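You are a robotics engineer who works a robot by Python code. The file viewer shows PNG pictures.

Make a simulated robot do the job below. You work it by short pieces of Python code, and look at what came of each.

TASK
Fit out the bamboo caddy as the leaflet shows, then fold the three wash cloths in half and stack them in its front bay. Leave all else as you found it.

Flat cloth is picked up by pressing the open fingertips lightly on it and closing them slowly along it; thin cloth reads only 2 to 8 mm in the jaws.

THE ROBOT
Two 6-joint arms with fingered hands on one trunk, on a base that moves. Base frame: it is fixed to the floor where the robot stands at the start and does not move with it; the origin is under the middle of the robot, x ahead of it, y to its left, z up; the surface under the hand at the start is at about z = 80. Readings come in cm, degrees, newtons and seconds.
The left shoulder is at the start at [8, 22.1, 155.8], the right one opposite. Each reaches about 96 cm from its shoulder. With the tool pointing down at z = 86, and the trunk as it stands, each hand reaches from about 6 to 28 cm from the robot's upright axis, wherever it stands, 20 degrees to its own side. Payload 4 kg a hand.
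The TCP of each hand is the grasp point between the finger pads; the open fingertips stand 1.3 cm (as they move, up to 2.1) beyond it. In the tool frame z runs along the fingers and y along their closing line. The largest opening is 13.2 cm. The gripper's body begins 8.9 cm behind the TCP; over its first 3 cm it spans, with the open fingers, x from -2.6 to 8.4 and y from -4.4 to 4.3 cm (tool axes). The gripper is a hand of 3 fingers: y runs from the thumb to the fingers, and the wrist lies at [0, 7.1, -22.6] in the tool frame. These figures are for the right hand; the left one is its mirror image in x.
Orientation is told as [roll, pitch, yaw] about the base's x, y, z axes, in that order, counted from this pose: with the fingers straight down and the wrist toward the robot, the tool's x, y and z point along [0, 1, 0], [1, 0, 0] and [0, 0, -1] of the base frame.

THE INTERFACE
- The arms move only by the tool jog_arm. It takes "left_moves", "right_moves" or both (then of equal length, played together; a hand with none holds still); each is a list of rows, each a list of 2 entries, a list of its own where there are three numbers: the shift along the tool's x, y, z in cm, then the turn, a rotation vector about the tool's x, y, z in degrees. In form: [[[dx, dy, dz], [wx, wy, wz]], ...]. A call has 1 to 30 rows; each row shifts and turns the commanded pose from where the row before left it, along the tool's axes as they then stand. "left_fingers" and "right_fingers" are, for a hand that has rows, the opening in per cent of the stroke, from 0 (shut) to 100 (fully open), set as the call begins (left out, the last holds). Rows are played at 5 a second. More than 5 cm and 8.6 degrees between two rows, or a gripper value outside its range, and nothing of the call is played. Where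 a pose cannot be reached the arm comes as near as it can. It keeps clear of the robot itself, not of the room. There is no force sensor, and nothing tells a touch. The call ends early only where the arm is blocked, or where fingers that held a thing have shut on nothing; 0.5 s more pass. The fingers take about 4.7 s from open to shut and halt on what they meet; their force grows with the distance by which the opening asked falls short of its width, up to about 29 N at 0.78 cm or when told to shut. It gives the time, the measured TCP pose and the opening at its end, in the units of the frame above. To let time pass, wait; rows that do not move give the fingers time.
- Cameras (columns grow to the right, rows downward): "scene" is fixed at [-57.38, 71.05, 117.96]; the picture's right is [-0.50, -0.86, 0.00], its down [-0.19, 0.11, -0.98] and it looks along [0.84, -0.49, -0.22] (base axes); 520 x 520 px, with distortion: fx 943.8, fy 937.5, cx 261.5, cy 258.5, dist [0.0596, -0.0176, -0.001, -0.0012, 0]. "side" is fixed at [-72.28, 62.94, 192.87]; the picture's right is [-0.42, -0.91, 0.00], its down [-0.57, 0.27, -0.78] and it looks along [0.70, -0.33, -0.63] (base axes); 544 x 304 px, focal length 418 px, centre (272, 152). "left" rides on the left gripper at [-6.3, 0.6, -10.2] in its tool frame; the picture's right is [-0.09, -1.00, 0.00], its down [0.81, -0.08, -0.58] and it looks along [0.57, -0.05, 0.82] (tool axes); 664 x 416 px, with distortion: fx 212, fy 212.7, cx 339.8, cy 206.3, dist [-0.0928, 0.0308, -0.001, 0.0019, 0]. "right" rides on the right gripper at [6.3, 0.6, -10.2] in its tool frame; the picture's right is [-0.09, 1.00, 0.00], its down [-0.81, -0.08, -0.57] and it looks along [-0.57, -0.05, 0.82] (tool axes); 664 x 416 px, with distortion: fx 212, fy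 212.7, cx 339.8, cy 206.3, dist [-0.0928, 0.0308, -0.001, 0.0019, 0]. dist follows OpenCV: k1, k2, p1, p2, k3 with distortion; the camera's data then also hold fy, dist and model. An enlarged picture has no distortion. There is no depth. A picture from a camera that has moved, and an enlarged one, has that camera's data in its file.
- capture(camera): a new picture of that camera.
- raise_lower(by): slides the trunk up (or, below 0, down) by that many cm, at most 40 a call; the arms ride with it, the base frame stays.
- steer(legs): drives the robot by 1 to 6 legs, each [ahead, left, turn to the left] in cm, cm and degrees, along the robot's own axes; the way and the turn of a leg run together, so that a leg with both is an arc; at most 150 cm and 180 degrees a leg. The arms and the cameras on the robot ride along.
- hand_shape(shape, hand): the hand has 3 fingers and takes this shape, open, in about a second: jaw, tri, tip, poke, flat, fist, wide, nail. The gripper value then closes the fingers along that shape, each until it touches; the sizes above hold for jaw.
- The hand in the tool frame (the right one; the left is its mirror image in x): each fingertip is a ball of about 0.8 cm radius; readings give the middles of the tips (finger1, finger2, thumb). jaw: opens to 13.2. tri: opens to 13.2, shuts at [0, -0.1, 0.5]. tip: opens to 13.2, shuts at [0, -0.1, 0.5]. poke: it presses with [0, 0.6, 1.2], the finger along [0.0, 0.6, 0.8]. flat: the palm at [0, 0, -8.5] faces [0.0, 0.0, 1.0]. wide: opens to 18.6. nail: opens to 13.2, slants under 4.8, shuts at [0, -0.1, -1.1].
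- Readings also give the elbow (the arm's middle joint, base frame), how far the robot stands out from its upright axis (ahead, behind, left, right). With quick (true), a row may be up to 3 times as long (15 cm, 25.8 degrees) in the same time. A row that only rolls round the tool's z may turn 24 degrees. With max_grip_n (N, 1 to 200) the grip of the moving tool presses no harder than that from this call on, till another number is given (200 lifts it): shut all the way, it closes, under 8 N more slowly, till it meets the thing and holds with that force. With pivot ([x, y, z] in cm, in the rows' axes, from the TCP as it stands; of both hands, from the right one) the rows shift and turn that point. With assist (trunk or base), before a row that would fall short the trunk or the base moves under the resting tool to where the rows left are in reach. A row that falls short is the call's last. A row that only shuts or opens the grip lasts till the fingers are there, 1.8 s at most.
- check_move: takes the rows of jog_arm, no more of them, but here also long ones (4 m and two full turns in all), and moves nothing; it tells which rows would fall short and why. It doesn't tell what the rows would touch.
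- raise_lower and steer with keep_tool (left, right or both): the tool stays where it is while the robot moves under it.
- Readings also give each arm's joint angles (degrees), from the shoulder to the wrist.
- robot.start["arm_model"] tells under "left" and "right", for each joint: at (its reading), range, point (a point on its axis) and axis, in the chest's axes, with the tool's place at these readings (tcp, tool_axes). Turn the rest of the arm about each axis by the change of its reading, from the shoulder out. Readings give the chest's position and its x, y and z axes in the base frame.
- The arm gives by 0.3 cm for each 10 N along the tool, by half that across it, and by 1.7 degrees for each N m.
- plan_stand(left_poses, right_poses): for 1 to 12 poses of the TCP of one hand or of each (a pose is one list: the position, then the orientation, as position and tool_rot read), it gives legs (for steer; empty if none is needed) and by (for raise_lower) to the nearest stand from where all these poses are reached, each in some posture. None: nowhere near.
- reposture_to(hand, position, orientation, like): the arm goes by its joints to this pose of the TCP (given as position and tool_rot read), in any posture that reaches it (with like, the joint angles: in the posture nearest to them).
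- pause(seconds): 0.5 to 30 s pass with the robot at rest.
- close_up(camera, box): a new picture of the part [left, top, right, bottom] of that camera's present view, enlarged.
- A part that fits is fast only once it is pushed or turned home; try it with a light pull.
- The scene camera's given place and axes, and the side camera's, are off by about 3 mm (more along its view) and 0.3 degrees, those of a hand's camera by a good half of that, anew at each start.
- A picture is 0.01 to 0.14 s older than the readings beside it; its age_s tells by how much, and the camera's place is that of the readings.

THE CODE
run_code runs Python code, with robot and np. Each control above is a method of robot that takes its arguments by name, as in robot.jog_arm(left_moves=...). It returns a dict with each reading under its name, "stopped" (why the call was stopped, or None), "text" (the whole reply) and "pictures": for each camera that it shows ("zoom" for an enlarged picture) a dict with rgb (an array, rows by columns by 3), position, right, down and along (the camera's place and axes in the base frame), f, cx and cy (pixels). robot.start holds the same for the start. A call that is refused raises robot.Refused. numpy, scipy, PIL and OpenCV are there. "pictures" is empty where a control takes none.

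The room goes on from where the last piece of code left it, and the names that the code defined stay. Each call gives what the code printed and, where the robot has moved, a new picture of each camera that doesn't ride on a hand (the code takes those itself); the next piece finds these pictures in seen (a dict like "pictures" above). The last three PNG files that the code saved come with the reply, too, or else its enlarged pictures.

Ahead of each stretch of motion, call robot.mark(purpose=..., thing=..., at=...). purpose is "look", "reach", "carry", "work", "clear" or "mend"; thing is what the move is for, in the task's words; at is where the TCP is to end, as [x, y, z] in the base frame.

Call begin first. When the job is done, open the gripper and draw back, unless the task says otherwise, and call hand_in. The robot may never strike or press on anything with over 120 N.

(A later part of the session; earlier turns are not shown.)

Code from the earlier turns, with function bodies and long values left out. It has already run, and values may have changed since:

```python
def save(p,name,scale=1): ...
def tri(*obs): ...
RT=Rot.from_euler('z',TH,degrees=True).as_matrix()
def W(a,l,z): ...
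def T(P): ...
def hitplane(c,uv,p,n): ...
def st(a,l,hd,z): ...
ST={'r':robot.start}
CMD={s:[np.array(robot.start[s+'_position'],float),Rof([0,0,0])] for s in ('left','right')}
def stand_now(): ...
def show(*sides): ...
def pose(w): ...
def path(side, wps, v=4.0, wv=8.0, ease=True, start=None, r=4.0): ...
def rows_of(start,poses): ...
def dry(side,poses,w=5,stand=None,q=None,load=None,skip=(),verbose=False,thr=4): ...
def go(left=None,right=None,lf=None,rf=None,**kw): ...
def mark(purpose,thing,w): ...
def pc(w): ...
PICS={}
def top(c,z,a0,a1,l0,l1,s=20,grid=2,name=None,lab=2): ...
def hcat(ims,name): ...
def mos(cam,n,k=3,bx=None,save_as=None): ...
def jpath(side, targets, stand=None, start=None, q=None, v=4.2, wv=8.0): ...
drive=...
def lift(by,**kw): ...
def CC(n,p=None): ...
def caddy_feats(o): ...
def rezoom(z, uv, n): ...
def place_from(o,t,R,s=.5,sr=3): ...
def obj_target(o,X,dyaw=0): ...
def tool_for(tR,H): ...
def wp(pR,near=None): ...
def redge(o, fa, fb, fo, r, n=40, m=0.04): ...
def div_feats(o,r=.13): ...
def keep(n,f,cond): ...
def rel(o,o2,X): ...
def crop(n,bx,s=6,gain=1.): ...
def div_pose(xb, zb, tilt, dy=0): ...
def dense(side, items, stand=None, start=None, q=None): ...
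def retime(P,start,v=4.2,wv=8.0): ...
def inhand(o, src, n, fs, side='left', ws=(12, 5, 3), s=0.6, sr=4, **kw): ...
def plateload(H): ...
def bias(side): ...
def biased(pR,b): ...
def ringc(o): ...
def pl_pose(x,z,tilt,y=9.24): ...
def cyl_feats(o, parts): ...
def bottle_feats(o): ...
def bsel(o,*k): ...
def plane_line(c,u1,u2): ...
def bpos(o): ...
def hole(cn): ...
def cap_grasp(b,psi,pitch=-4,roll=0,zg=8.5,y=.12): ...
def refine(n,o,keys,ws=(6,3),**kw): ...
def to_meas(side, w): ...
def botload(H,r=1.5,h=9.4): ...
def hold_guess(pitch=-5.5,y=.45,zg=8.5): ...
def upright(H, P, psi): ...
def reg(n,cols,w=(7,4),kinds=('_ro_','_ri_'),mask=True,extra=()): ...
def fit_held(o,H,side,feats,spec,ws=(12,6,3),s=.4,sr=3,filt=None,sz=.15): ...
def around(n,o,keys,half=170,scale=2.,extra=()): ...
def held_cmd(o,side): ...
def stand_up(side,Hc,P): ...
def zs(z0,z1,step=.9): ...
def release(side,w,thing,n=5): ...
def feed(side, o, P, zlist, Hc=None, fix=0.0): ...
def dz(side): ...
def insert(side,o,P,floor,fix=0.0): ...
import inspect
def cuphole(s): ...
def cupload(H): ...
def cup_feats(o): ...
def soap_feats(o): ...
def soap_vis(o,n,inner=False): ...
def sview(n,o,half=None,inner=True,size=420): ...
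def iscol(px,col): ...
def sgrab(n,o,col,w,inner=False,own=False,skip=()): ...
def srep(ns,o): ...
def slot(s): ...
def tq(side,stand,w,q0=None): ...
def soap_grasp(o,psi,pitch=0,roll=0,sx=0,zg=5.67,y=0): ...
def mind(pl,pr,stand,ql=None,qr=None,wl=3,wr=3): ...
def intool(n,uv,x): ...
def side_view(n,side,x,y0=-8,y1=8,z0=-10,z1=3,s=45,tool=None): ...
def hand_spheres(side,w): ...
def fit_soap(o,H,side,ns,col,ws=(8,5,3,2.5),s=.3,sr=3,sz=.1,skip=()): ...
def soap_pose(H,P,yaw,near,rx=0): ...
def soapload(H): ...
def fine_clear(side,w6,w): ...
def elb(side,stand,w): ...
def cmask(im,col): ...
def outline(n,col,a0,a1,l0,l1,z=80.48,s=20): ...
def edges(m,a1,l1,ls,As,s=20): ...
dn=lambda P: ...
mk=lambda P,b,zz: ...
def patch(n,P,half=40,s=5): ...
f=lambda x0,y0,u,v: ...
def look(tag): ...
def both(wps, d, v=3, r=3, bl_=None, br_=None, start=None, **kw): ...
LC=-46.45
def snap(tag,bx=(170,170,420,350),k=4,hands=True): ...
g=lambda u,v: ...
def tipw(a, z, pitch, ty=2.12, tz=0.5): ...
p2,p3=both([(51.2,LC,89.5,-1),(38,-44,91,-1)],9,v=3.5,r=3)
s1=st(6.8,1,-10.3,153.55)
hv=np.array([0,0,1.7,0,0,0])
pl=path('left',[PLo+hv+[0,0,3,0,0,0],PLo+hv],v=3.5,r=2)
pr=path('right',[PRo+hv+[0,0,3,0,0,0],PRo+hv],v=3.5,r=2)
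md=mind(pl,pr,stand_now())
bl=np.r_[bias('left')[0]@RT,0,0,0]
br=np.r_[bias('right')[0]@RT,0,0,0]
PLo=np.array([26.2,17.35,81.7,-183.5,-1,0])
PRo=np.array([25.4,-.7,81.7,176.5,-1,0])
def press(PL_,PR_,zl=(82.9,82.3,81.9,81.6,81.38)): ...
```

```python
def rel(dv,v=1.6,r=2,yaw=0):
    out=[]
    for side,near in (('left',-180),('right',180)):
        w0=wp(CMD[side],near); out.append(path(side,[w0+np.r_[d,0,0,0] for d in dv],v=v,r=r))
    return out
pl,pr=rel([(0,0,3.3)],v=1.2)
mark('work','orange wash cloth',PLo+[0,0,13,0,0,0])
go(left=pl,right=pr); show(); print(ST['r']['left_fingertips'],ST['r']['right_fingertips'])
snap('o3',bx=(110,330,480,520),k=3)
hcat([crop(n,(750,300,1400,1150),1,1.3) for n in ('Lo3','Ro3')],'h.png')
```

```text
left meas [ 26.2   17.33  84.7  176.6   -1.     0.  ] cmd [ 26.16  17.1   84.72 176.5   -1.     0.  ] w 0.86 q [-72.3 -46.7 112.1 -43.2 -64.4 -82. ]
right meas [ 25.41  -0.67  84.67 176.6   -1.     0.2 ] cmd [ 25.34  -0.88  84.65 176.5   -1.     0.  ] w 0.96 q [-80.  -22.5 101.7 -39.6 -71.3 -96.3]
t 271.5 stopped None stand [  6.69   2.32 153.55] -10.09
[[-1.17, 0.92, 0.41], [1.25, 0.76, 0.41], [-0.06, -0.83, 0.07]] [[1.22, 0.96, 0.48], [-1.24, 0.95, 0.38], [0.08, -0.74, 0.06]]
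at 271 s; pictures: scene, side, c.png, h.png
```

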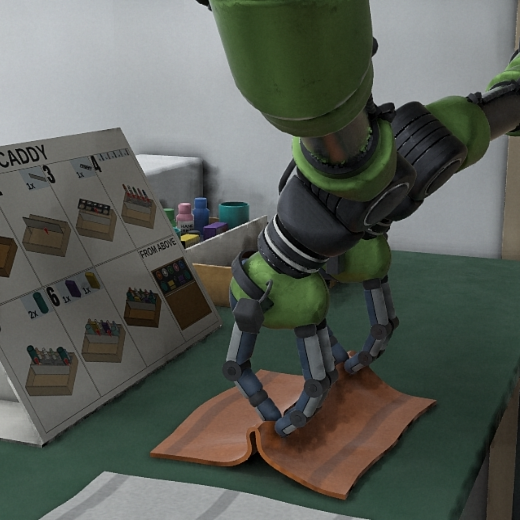

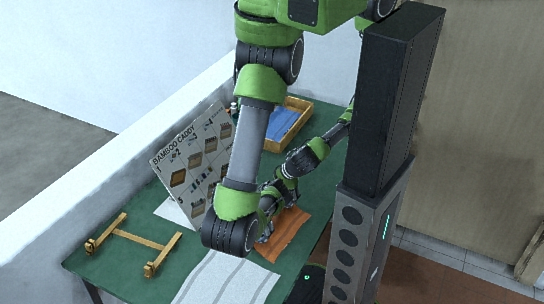

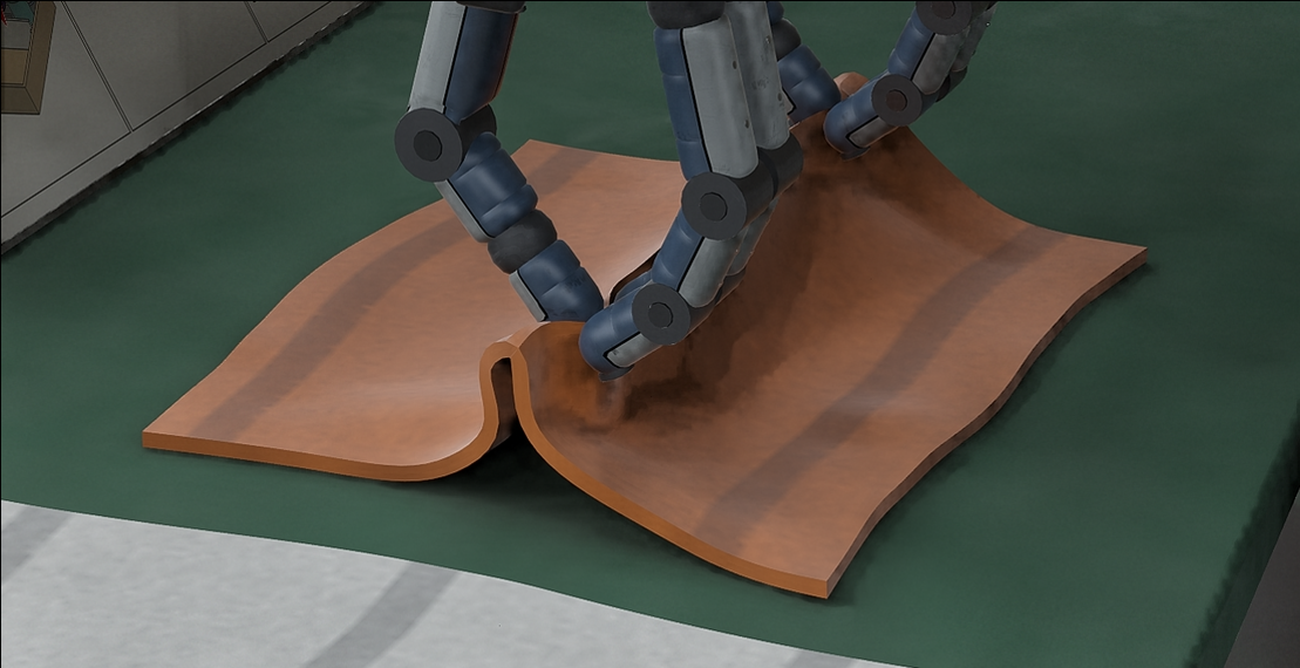

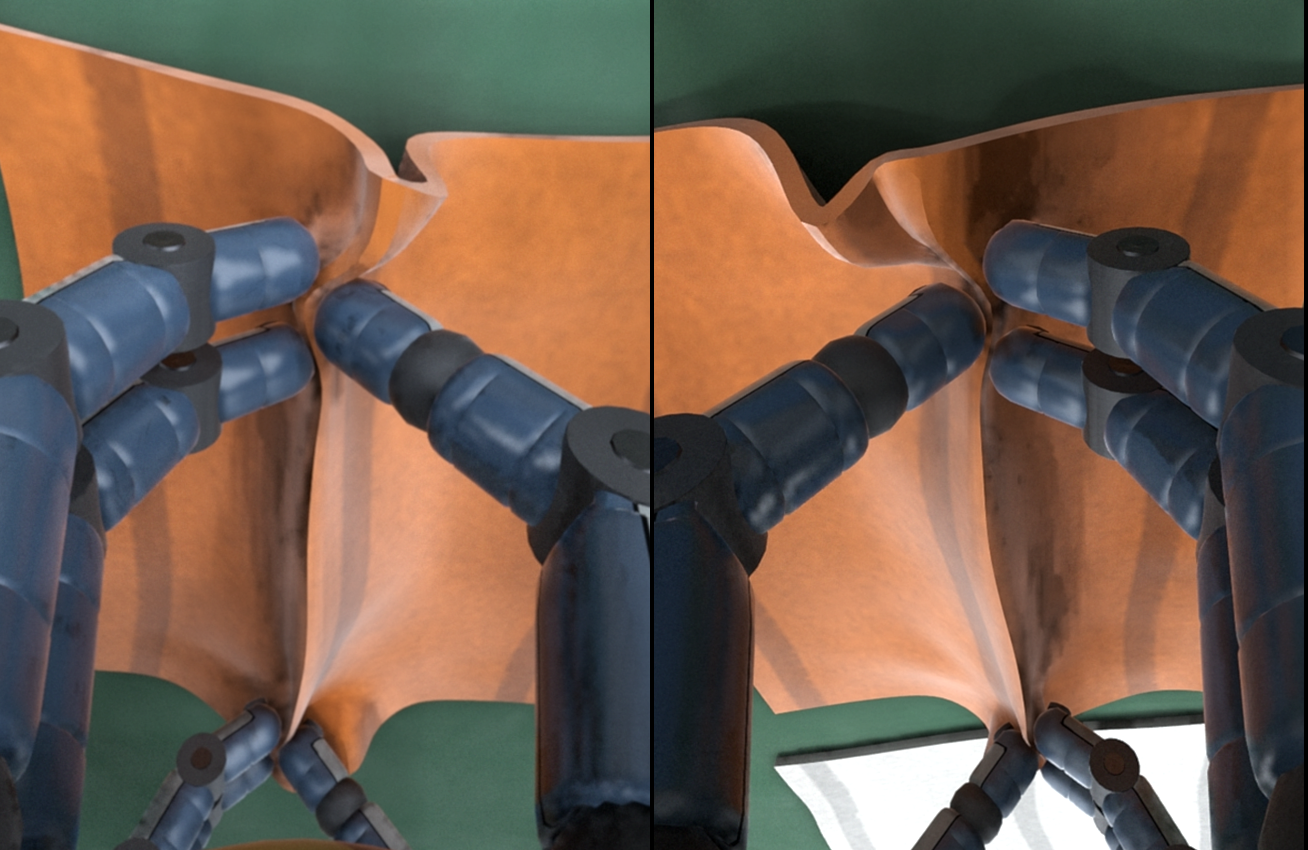

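```python
bl=br=np.zeros(6)
s0=stand_now(); off=T([s0[0],s0[1],0])[1]+38-.2; D=9.0
wl=wp(CMD['left'],-180); wr=wp(CMD['right'],180)
def pairpath(L,R_,v,r):
    pl=path('left',L,v=v,r=r)
    for vv in 1+np.linspace(-.2,.2,41)[np.argsort(abs(np.linspace(-.2,.2,41)))]:
        pr=path('right',R_,v=v*vv,r=r)
        if len(pr)==len(pl): break
    return pl,pr
pl,pr=pairpath([wl+[0,0,10.8,0,0,0],(35,LC+off+D,95.5,-180,-1,0)],[wr+[0,0,10.8,0,0,0],(35,LC+off-D,95.5,180,-1,0)],2.2,4)
print(len(pl),len(pr),[round(np.linalg.norm(a[0]-b[0]),2) for a,b in zip(pl,pr)])
dry('left',pl,w=1); dry('right',pr,w=1)
mark('carry','orange wash cloth',(54,LC+D,84.6))
go(left=pl,right=pr); show()
snap('o4',bx=(200,190,420,430),k=4)
hcat([crop(n,(750,150,1400,1150),1,1.3) for n in ('Lo4','Ro4')],'h.png')
```

```text
14 14 [np.float64(18.0), np.float64(18.0), np.float64(18.0), np.float64(18.0), np.float64(18.05), np.float64(18.1), np.float64(18.1), np.float64(18.08), np.float64(18.06), np.float64(18.05), np.float64(18.03), np.float64(18.02), np.float64(18.01), np.float64(18.0)]
left n 14 ikerr 0.00 margin (14.3, 1, 4) maxdq 6 qend [ -54.  -25.  121.  -35.  -79. -115.] {}
right n 14 ikerr 0.00 margin (13.1, 5, 13) maxdq 8 qend [ -28.  -31.  125.  -13.  -57. -159.] {}
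left meas [  35.03    2.84   95.61 -179.8    -1.      0.1 ] cmd [  35.      2.67   95.5  -180.     -1.      0.  ] w 0.86 q [ -54.1  -25.4  122.1  -35.2  -79.6 -114.4]
right meas [  35.05  -15.17   95.57 -179.9    -0.9     0.1 ] cmd [ 35.   -15.33  95.5  180.    -1.     0.  ] w 0.96 q [ -29.   -31.3  125.5  -14.1  -57.4 -157.6]
t 275.3 stopped None stand [  6.68   2.21 153.55] -10.09
moving
at 277 s; pictures: scene, side, c.png, h.png
```

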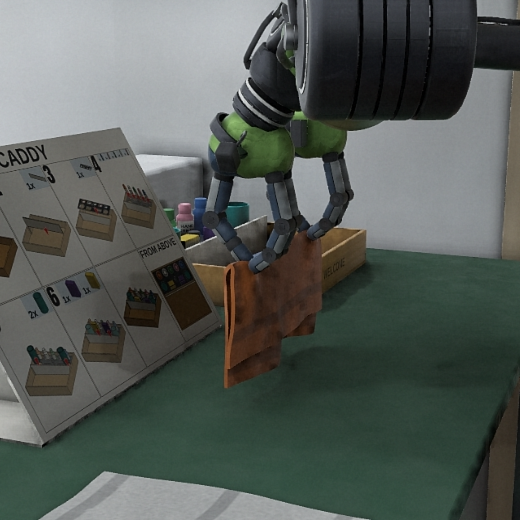

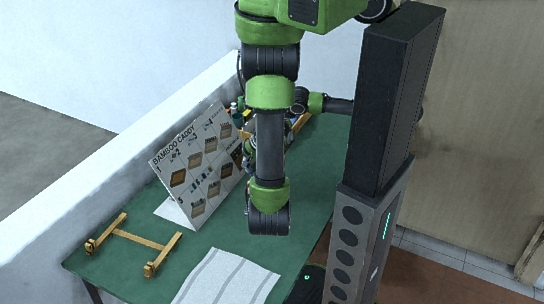

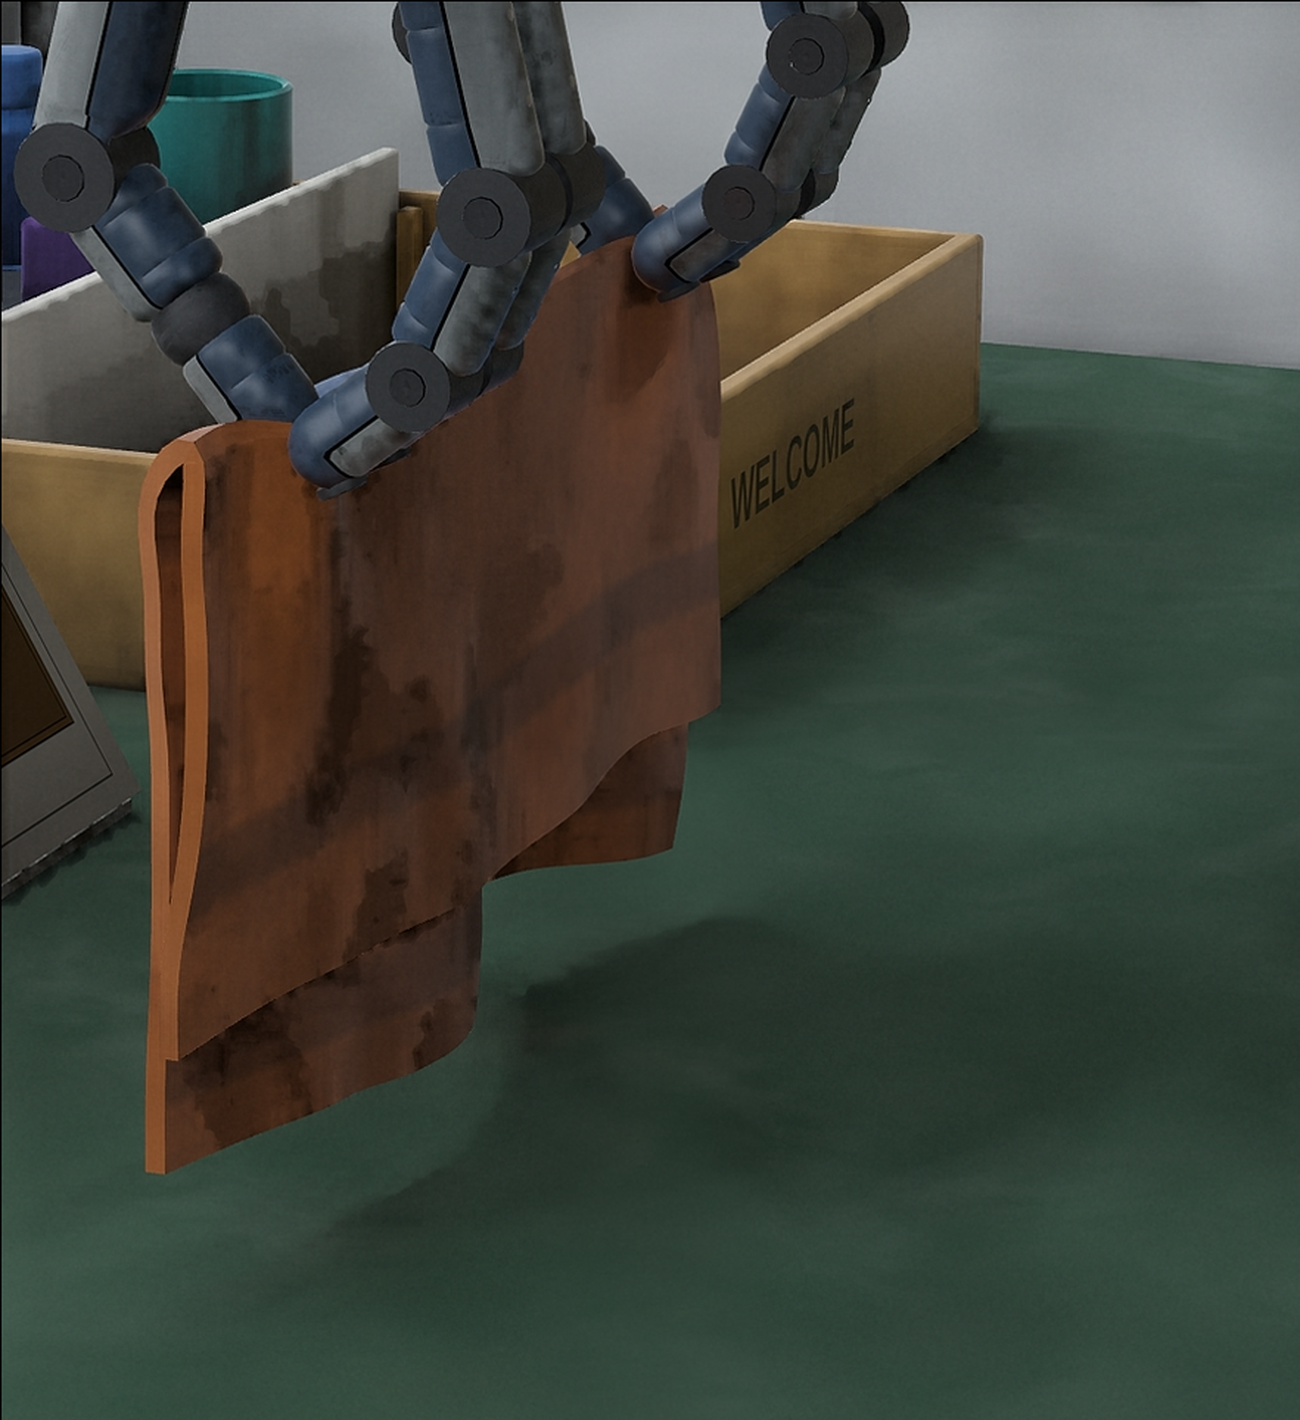

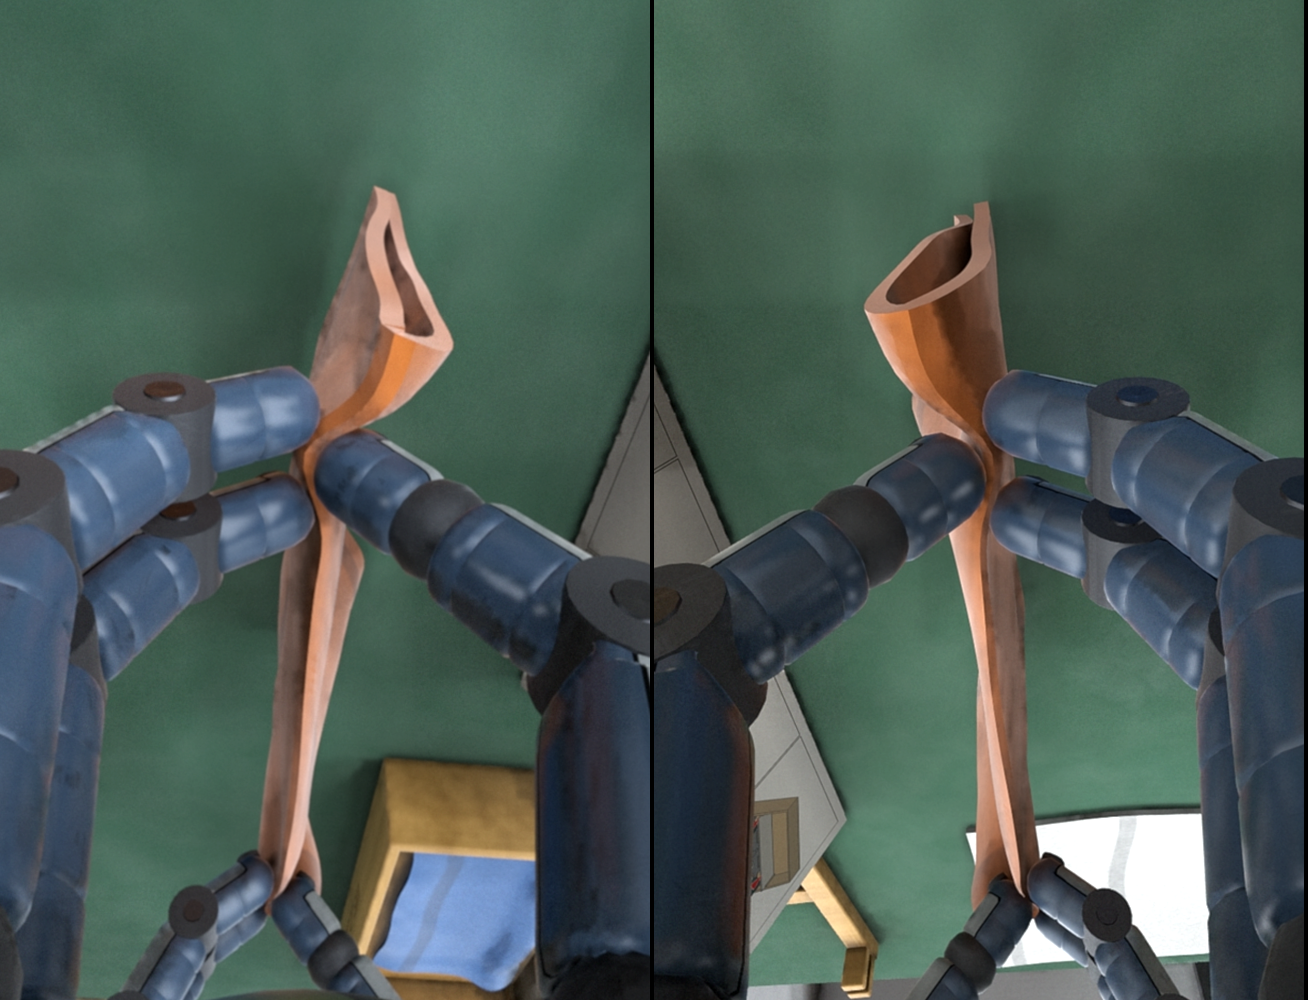

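```python
c=CC('Co4'); cl=CC('Lo4'); cr=CC('Ro4'); k=c['rgb'].shape[1]/1300
for nm,us,cam,uh in (('near L',(171,1058),cl,(750+379,150+188)),('far L',(156,1172),cl,(750+390,150+193)),('near R',(719,705),cr,(750+982-654,150+203)),('far R',(669,848),cr,(750+961-654,150+217))):
    P,e=tri((c,np.array(us)*k),(cam,np.array(uh,float))); print(nm,T(P),e)
print('tips z',95.6-.3)
cs=CC('Cb9')
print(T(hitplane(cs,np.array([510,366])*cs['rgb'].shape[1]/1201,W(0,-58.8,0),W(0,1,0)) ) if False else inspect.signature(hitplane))
```

```text
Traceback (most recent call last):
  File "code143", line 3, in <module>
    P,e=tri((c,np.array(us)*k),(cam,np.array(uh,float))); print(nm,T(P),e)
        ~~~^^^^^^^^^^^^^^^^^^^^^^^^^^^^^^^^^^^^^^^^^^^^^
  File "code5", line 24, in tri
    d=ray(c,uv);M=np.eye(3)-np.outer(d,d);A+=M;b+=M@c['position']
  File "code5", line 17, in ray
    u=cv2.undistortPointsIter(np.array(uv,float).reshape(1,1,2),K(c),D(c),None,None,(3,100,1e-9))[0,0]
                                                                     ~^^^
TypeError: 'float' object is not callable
at 277 s; pictures: none, as the robot has not moved
```

```python
import linecache
src=''.join(linecache.getlines('code5')); ln=[l for l in src.splitlines() if l.startswith('def D(') or l.startswith('D=')]; print(ln)
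DH=9.0; exec(ln[0],globals())
for nm,us,cam,uh in (('near L',(171,1058),cl,(750+379,150+188)),('far L',(156,1172),cl,(750+390,150+193)),('near R',(719,705),cr,(750+982-654,150+203)),('far R',(669,848),cr,(750+961-654,150+217))):
    P,e=tri((c,np.array(us)*k),(cam,np.array(uh,float))); print(nm,T(P),e)
```

```text
["def D(c): return np.array(c.get('dist',np.zeros(5)),float)"]
near L [36.14  6.44 84.25] [0. 0.]
far L [36.68  5.99 81.87] [0.02 0.02]
near R [ 34.43 -18.17  84.46] [0.17 0.17]
far R [ 35.21 -17.3   81.39] [0.16 0.16]
at 277 s; pictures: none, as the robot has not moved
```

```python
mark('carry','orange wash cloth',(55.9,LC+DH,85))
drive(6.8,-38,-10.2); show()
SW=[(43.5,LC,92.3,0),(50.5,LC,89.6,10),(54.8,LC,87.6,20),(56.0,LC,85.1,23)]
p2,p3=both(SW,DH,v=1.6,wv=4); print(len(p2),len(p3))
dry('left',p2,w=1); dry('right',p3,w=1); print([fine_clear('left',wp(p,-180),1).get('div') for p in p2[-5:]],fine_clear('left',wp(p2[-1],-180),2.5))
r=robot.check_move(left_moves=rows_of(CMD['left'],p2),right_moves=rows_of(CMD['right'],p3)); print(r['text'][:600])
```

```text
left meas [ 34.87 -38.4   95.54 179.6   -1.     0.1 ] cmd [ 34.87 -38.4   95.54 179.6   -1.     0.1 ] w 0.86 q [ -54.2  -25.5  122.1  -35.2  -79.5 -114.3]
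right meas [ 34.76 -56.45  95.49 179.6   -0.9    0.1 ] cmd [ 34.76 -56.45  95.49 179.6   -0.9    0.1 ] w 0.96 q [ -29.   -31.3  125.4  -14.1  -57.3 -157.6]
t 279.9 stopped None stand [  6.54 -38.87 153.55] -10.61
18 18
left n 18 ikerr 0.00 margin (25.6, 2, 0) maxdq 6 qend [-30. -10.  84. -66. -39. -98.] {'table': (3.3, 17, 21), 'divider': (1.1, 17, 14), 'plate': (3.0, 17, 23), 'cupL': (3.1, 17, 8)}
right n 18 ikerr 0.00 margin (10.2, 5, 7) maxdq 7 qend [ -23.   -7.   82.  -43.  -16. -132.] {'table': (3.3, 17, 21), 'divider': (1.1, 17, 14), 'plate': (3.0, 17, 23), 'cupR': (3.0, 17, 8)}
[None, None, None, 1.37, 1.08] {'div': 0.59}
every row is in reach
left fingertips at the last pose, as now bent (base frame): [[65.9, 5.0, 84.4], [67.4, 3.2, 84.5], [67.8, 4.9, 85.4]]
right fingertips at the last pose, as now bent (base frame): [[78.2, -11.2, 84.3], [76.8, -9.2, 84.4], [78.6, -9.4, 85.3]]
at 280 s; pictures: scene, side
```

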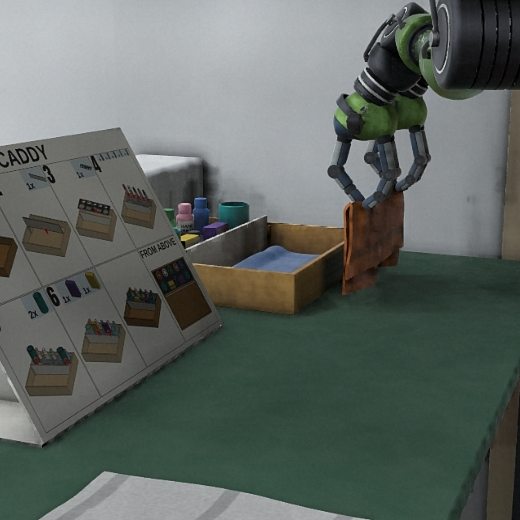

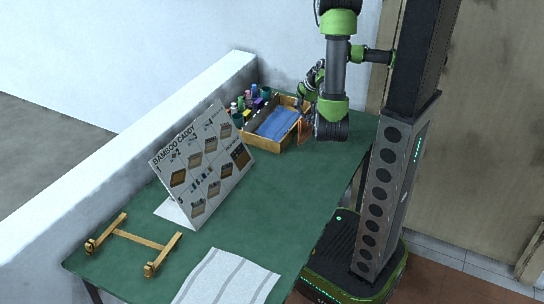

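```python
LO=LC-.25
SW=[(42.5,LO,93.8,0),(50.5,LO,89.8,10),(54.9,LO,87.7,20),(56.1,LO,85.1,23)]
p2,p3=both(SW,DH,v=1.6,wv=4); print(len(p2),len(p3))
mark('carry','orange wash cloth',(56.1,LO+DH,85.1))
go(left=p2,right=p3); show()
snap('o5')
hcat([top(CC('Lo5'),82.3,41,61,-42,-30,s=36,grid=1),top(CC('Ro5'),82.3,41,61,-63,-51,s=36,grid=1)],'t.png')
```

```text
18 18
left meas [  56.16  -37.6    85.1  -179.8    22.9     0.1 ] cmd [  56.1  -37.7   85.1 -180.    23.     0. ] w 0.8 q [-30.4 -10.4  84.8 -66.2 -39.7 -98.2]
right meas [ 56.08 -55.57  85.1  180.    22.9    0.2 ] cmd [ 56.1 -55.7  85.1 180.   23.    0. ] w 0.86 q [ -22.9   -7.9   82.5  -42.7  -16.4 -133. ]
t 285.0 stopped None stand [  6.67 -38.77 153.55] -10.61
at 285 s; pictures: scene, side, h.png, c.png, t.png
```

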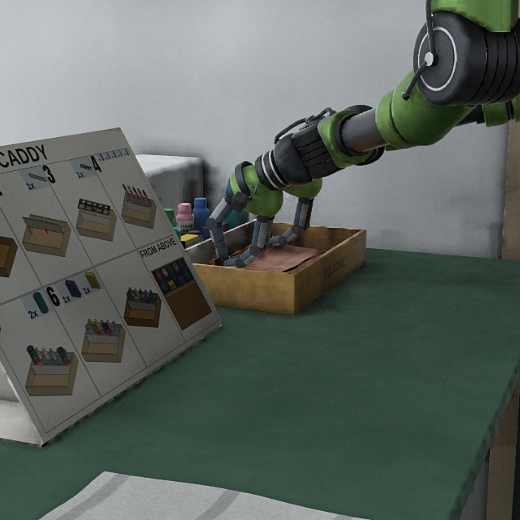

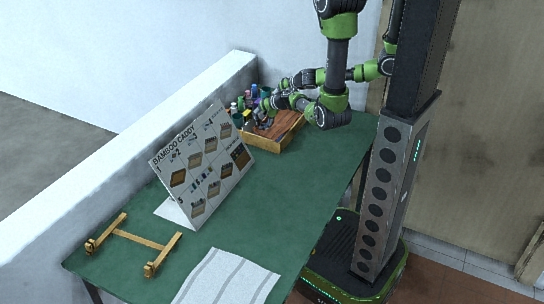

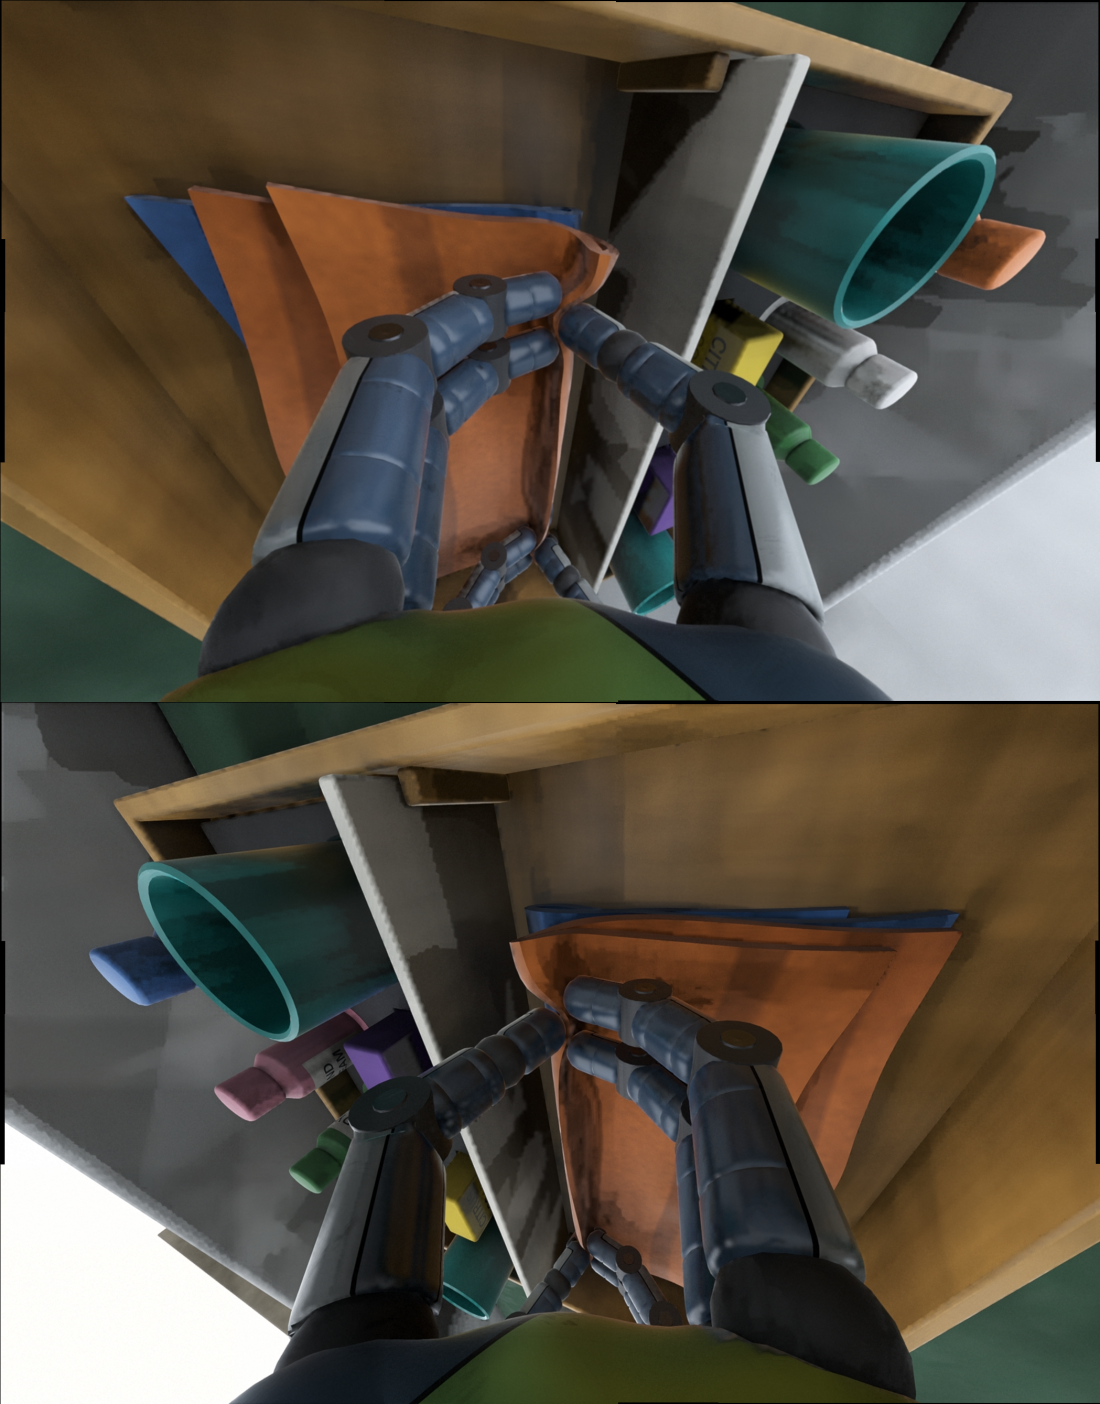

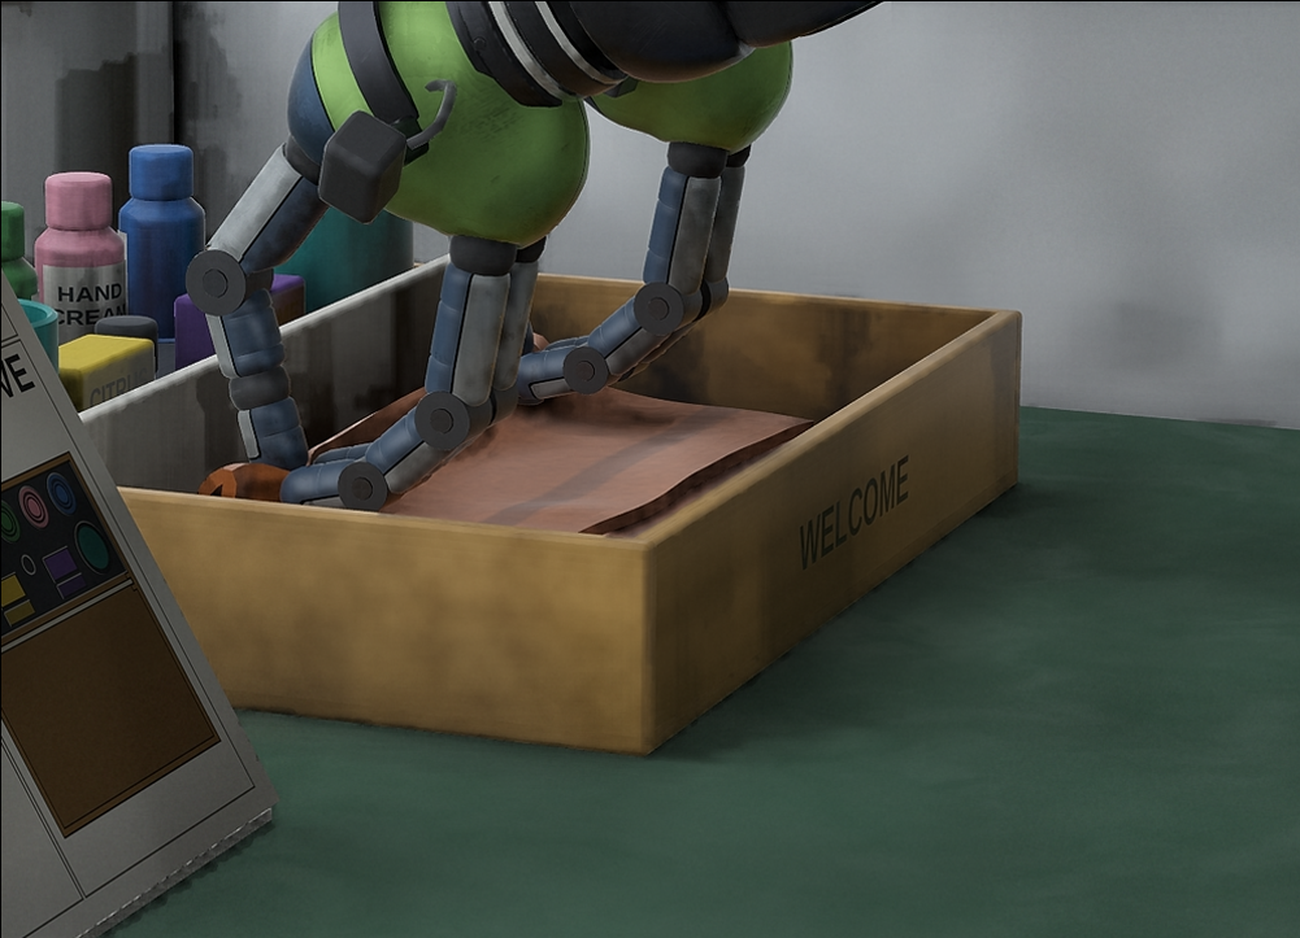

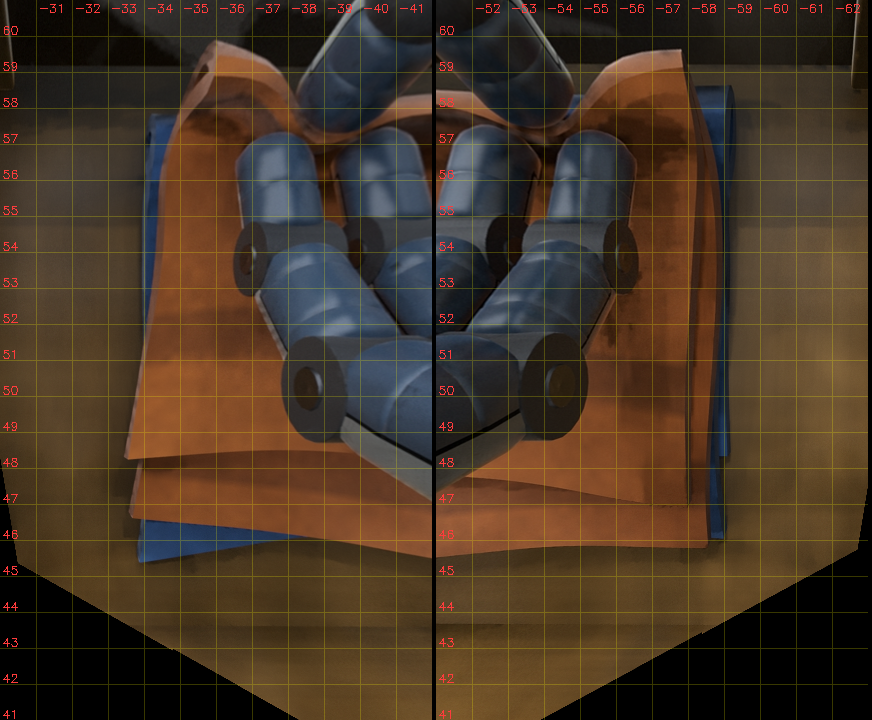

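```python
mark('clear','orange wash cloth',(56,LO+DH,85.3))
a,b=both([(56.0,LO,85.4,23)],DH)
go(left=a*4,right=b*4,lf=pc(2.4),rf=pc(2.4)); show()
snap('o6')
```

```text
left meas [  56.09  -37.59   85.35 -179.8    22.9     0.1 ] cmd [  56.   -37.7   85.4 -180.    23.     0. ] w 2.34 q [-30.5 -10.6  85.5 -65.7 -40.  -98.7]
right meas [  56.03  -55.56   85.44 -179.9    22.9     0.2 ] cmd [ 56.  -55.7  85.4 180.   23.    0. ] w 2.4 q [ -23.    -8.2   83.5  -41.5  -16.9 -134.2]
t 285.9 stopped None stand [  6.69 -38.77 153.55] -10.61
at 286 s; pictures: scene, side, h.png, c.png
```

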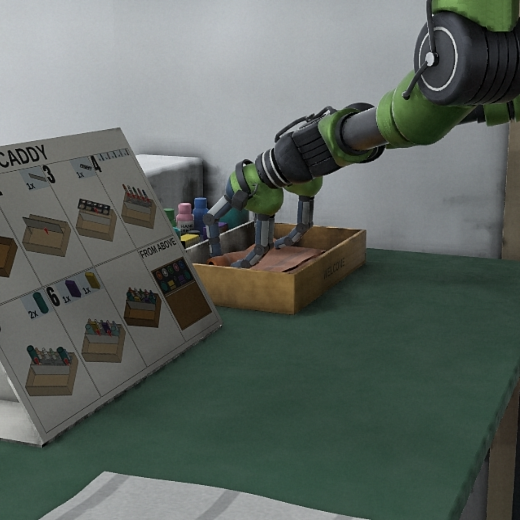

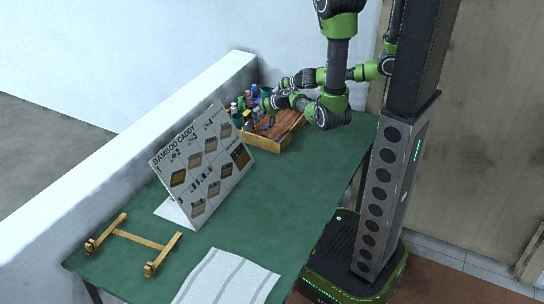

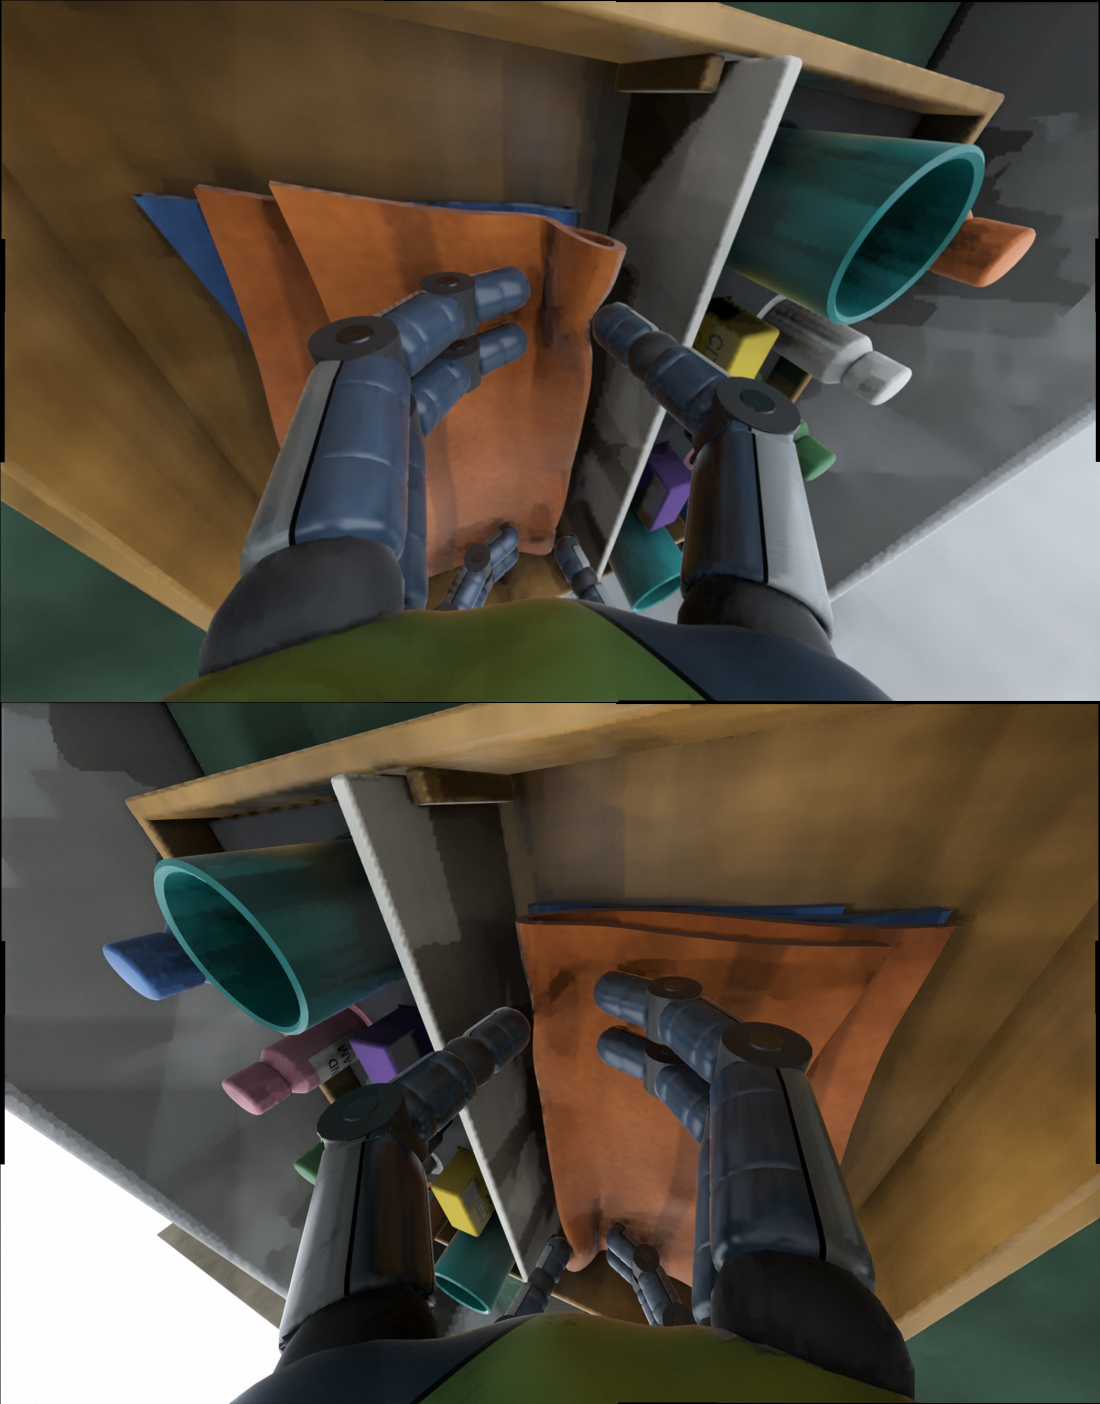

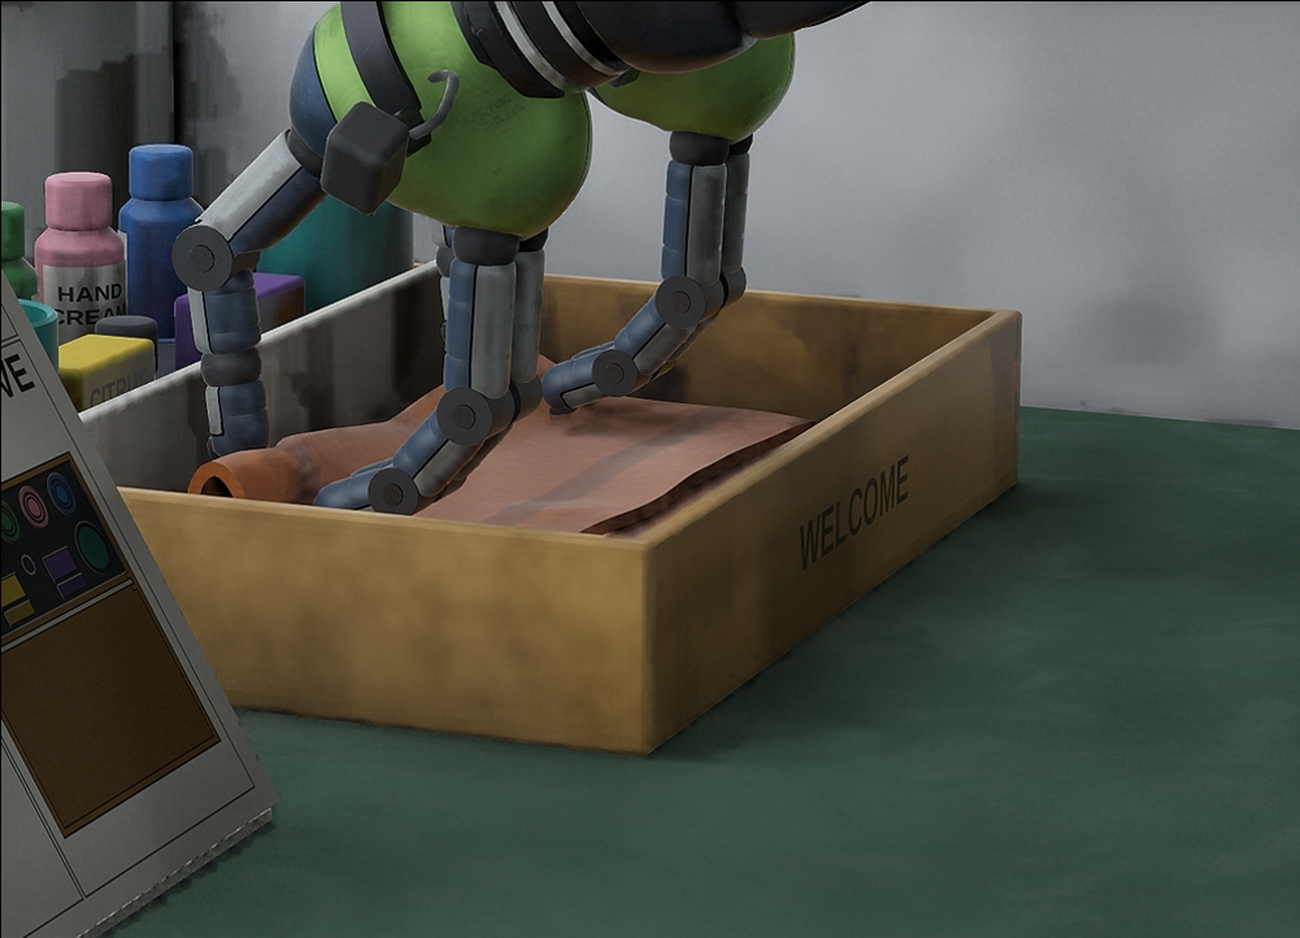

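```python
p2,p3=both([(56.0,LO,88.5,22),(53.5,LO,91.5,16)],DH,v=2,wv=4,r=1.5)
mark('clear','orange wash cloth',(53.5,LO+DH,91.5))
go(left=p2,right=p3); show()
snap('o7'); mos('side','So7',6,bx=(235,100,315,160)); save({'rgb':(PICS['So7']['rgb']*1.2).clip(0,255)},'s.png',2.2)
```

```text
left meas [  53.59  -37.64   91.49 -179.9    16.1     0.  ] cmd [  53.5  -37.7   91.5 -180.    16.     0. ] w 2.34 q [ -30.9  -13.9  101.8  -45.9  -50.2 -120.2]
right meas [ 53.48 -55.54  91.57 179.9   16.     0.  ] cmd [ 53.5 -55.7  91.5 180.   16.    0. ] w 2.4 q [ -23.1  -11.6  100.   -18.7  -34.4 -157.3]
t 287.6 stopped None stand [  6.66 -38.77 153.55] -10.61
at 288 s; pictures: scene, side, h.png, c.png, s.png
```

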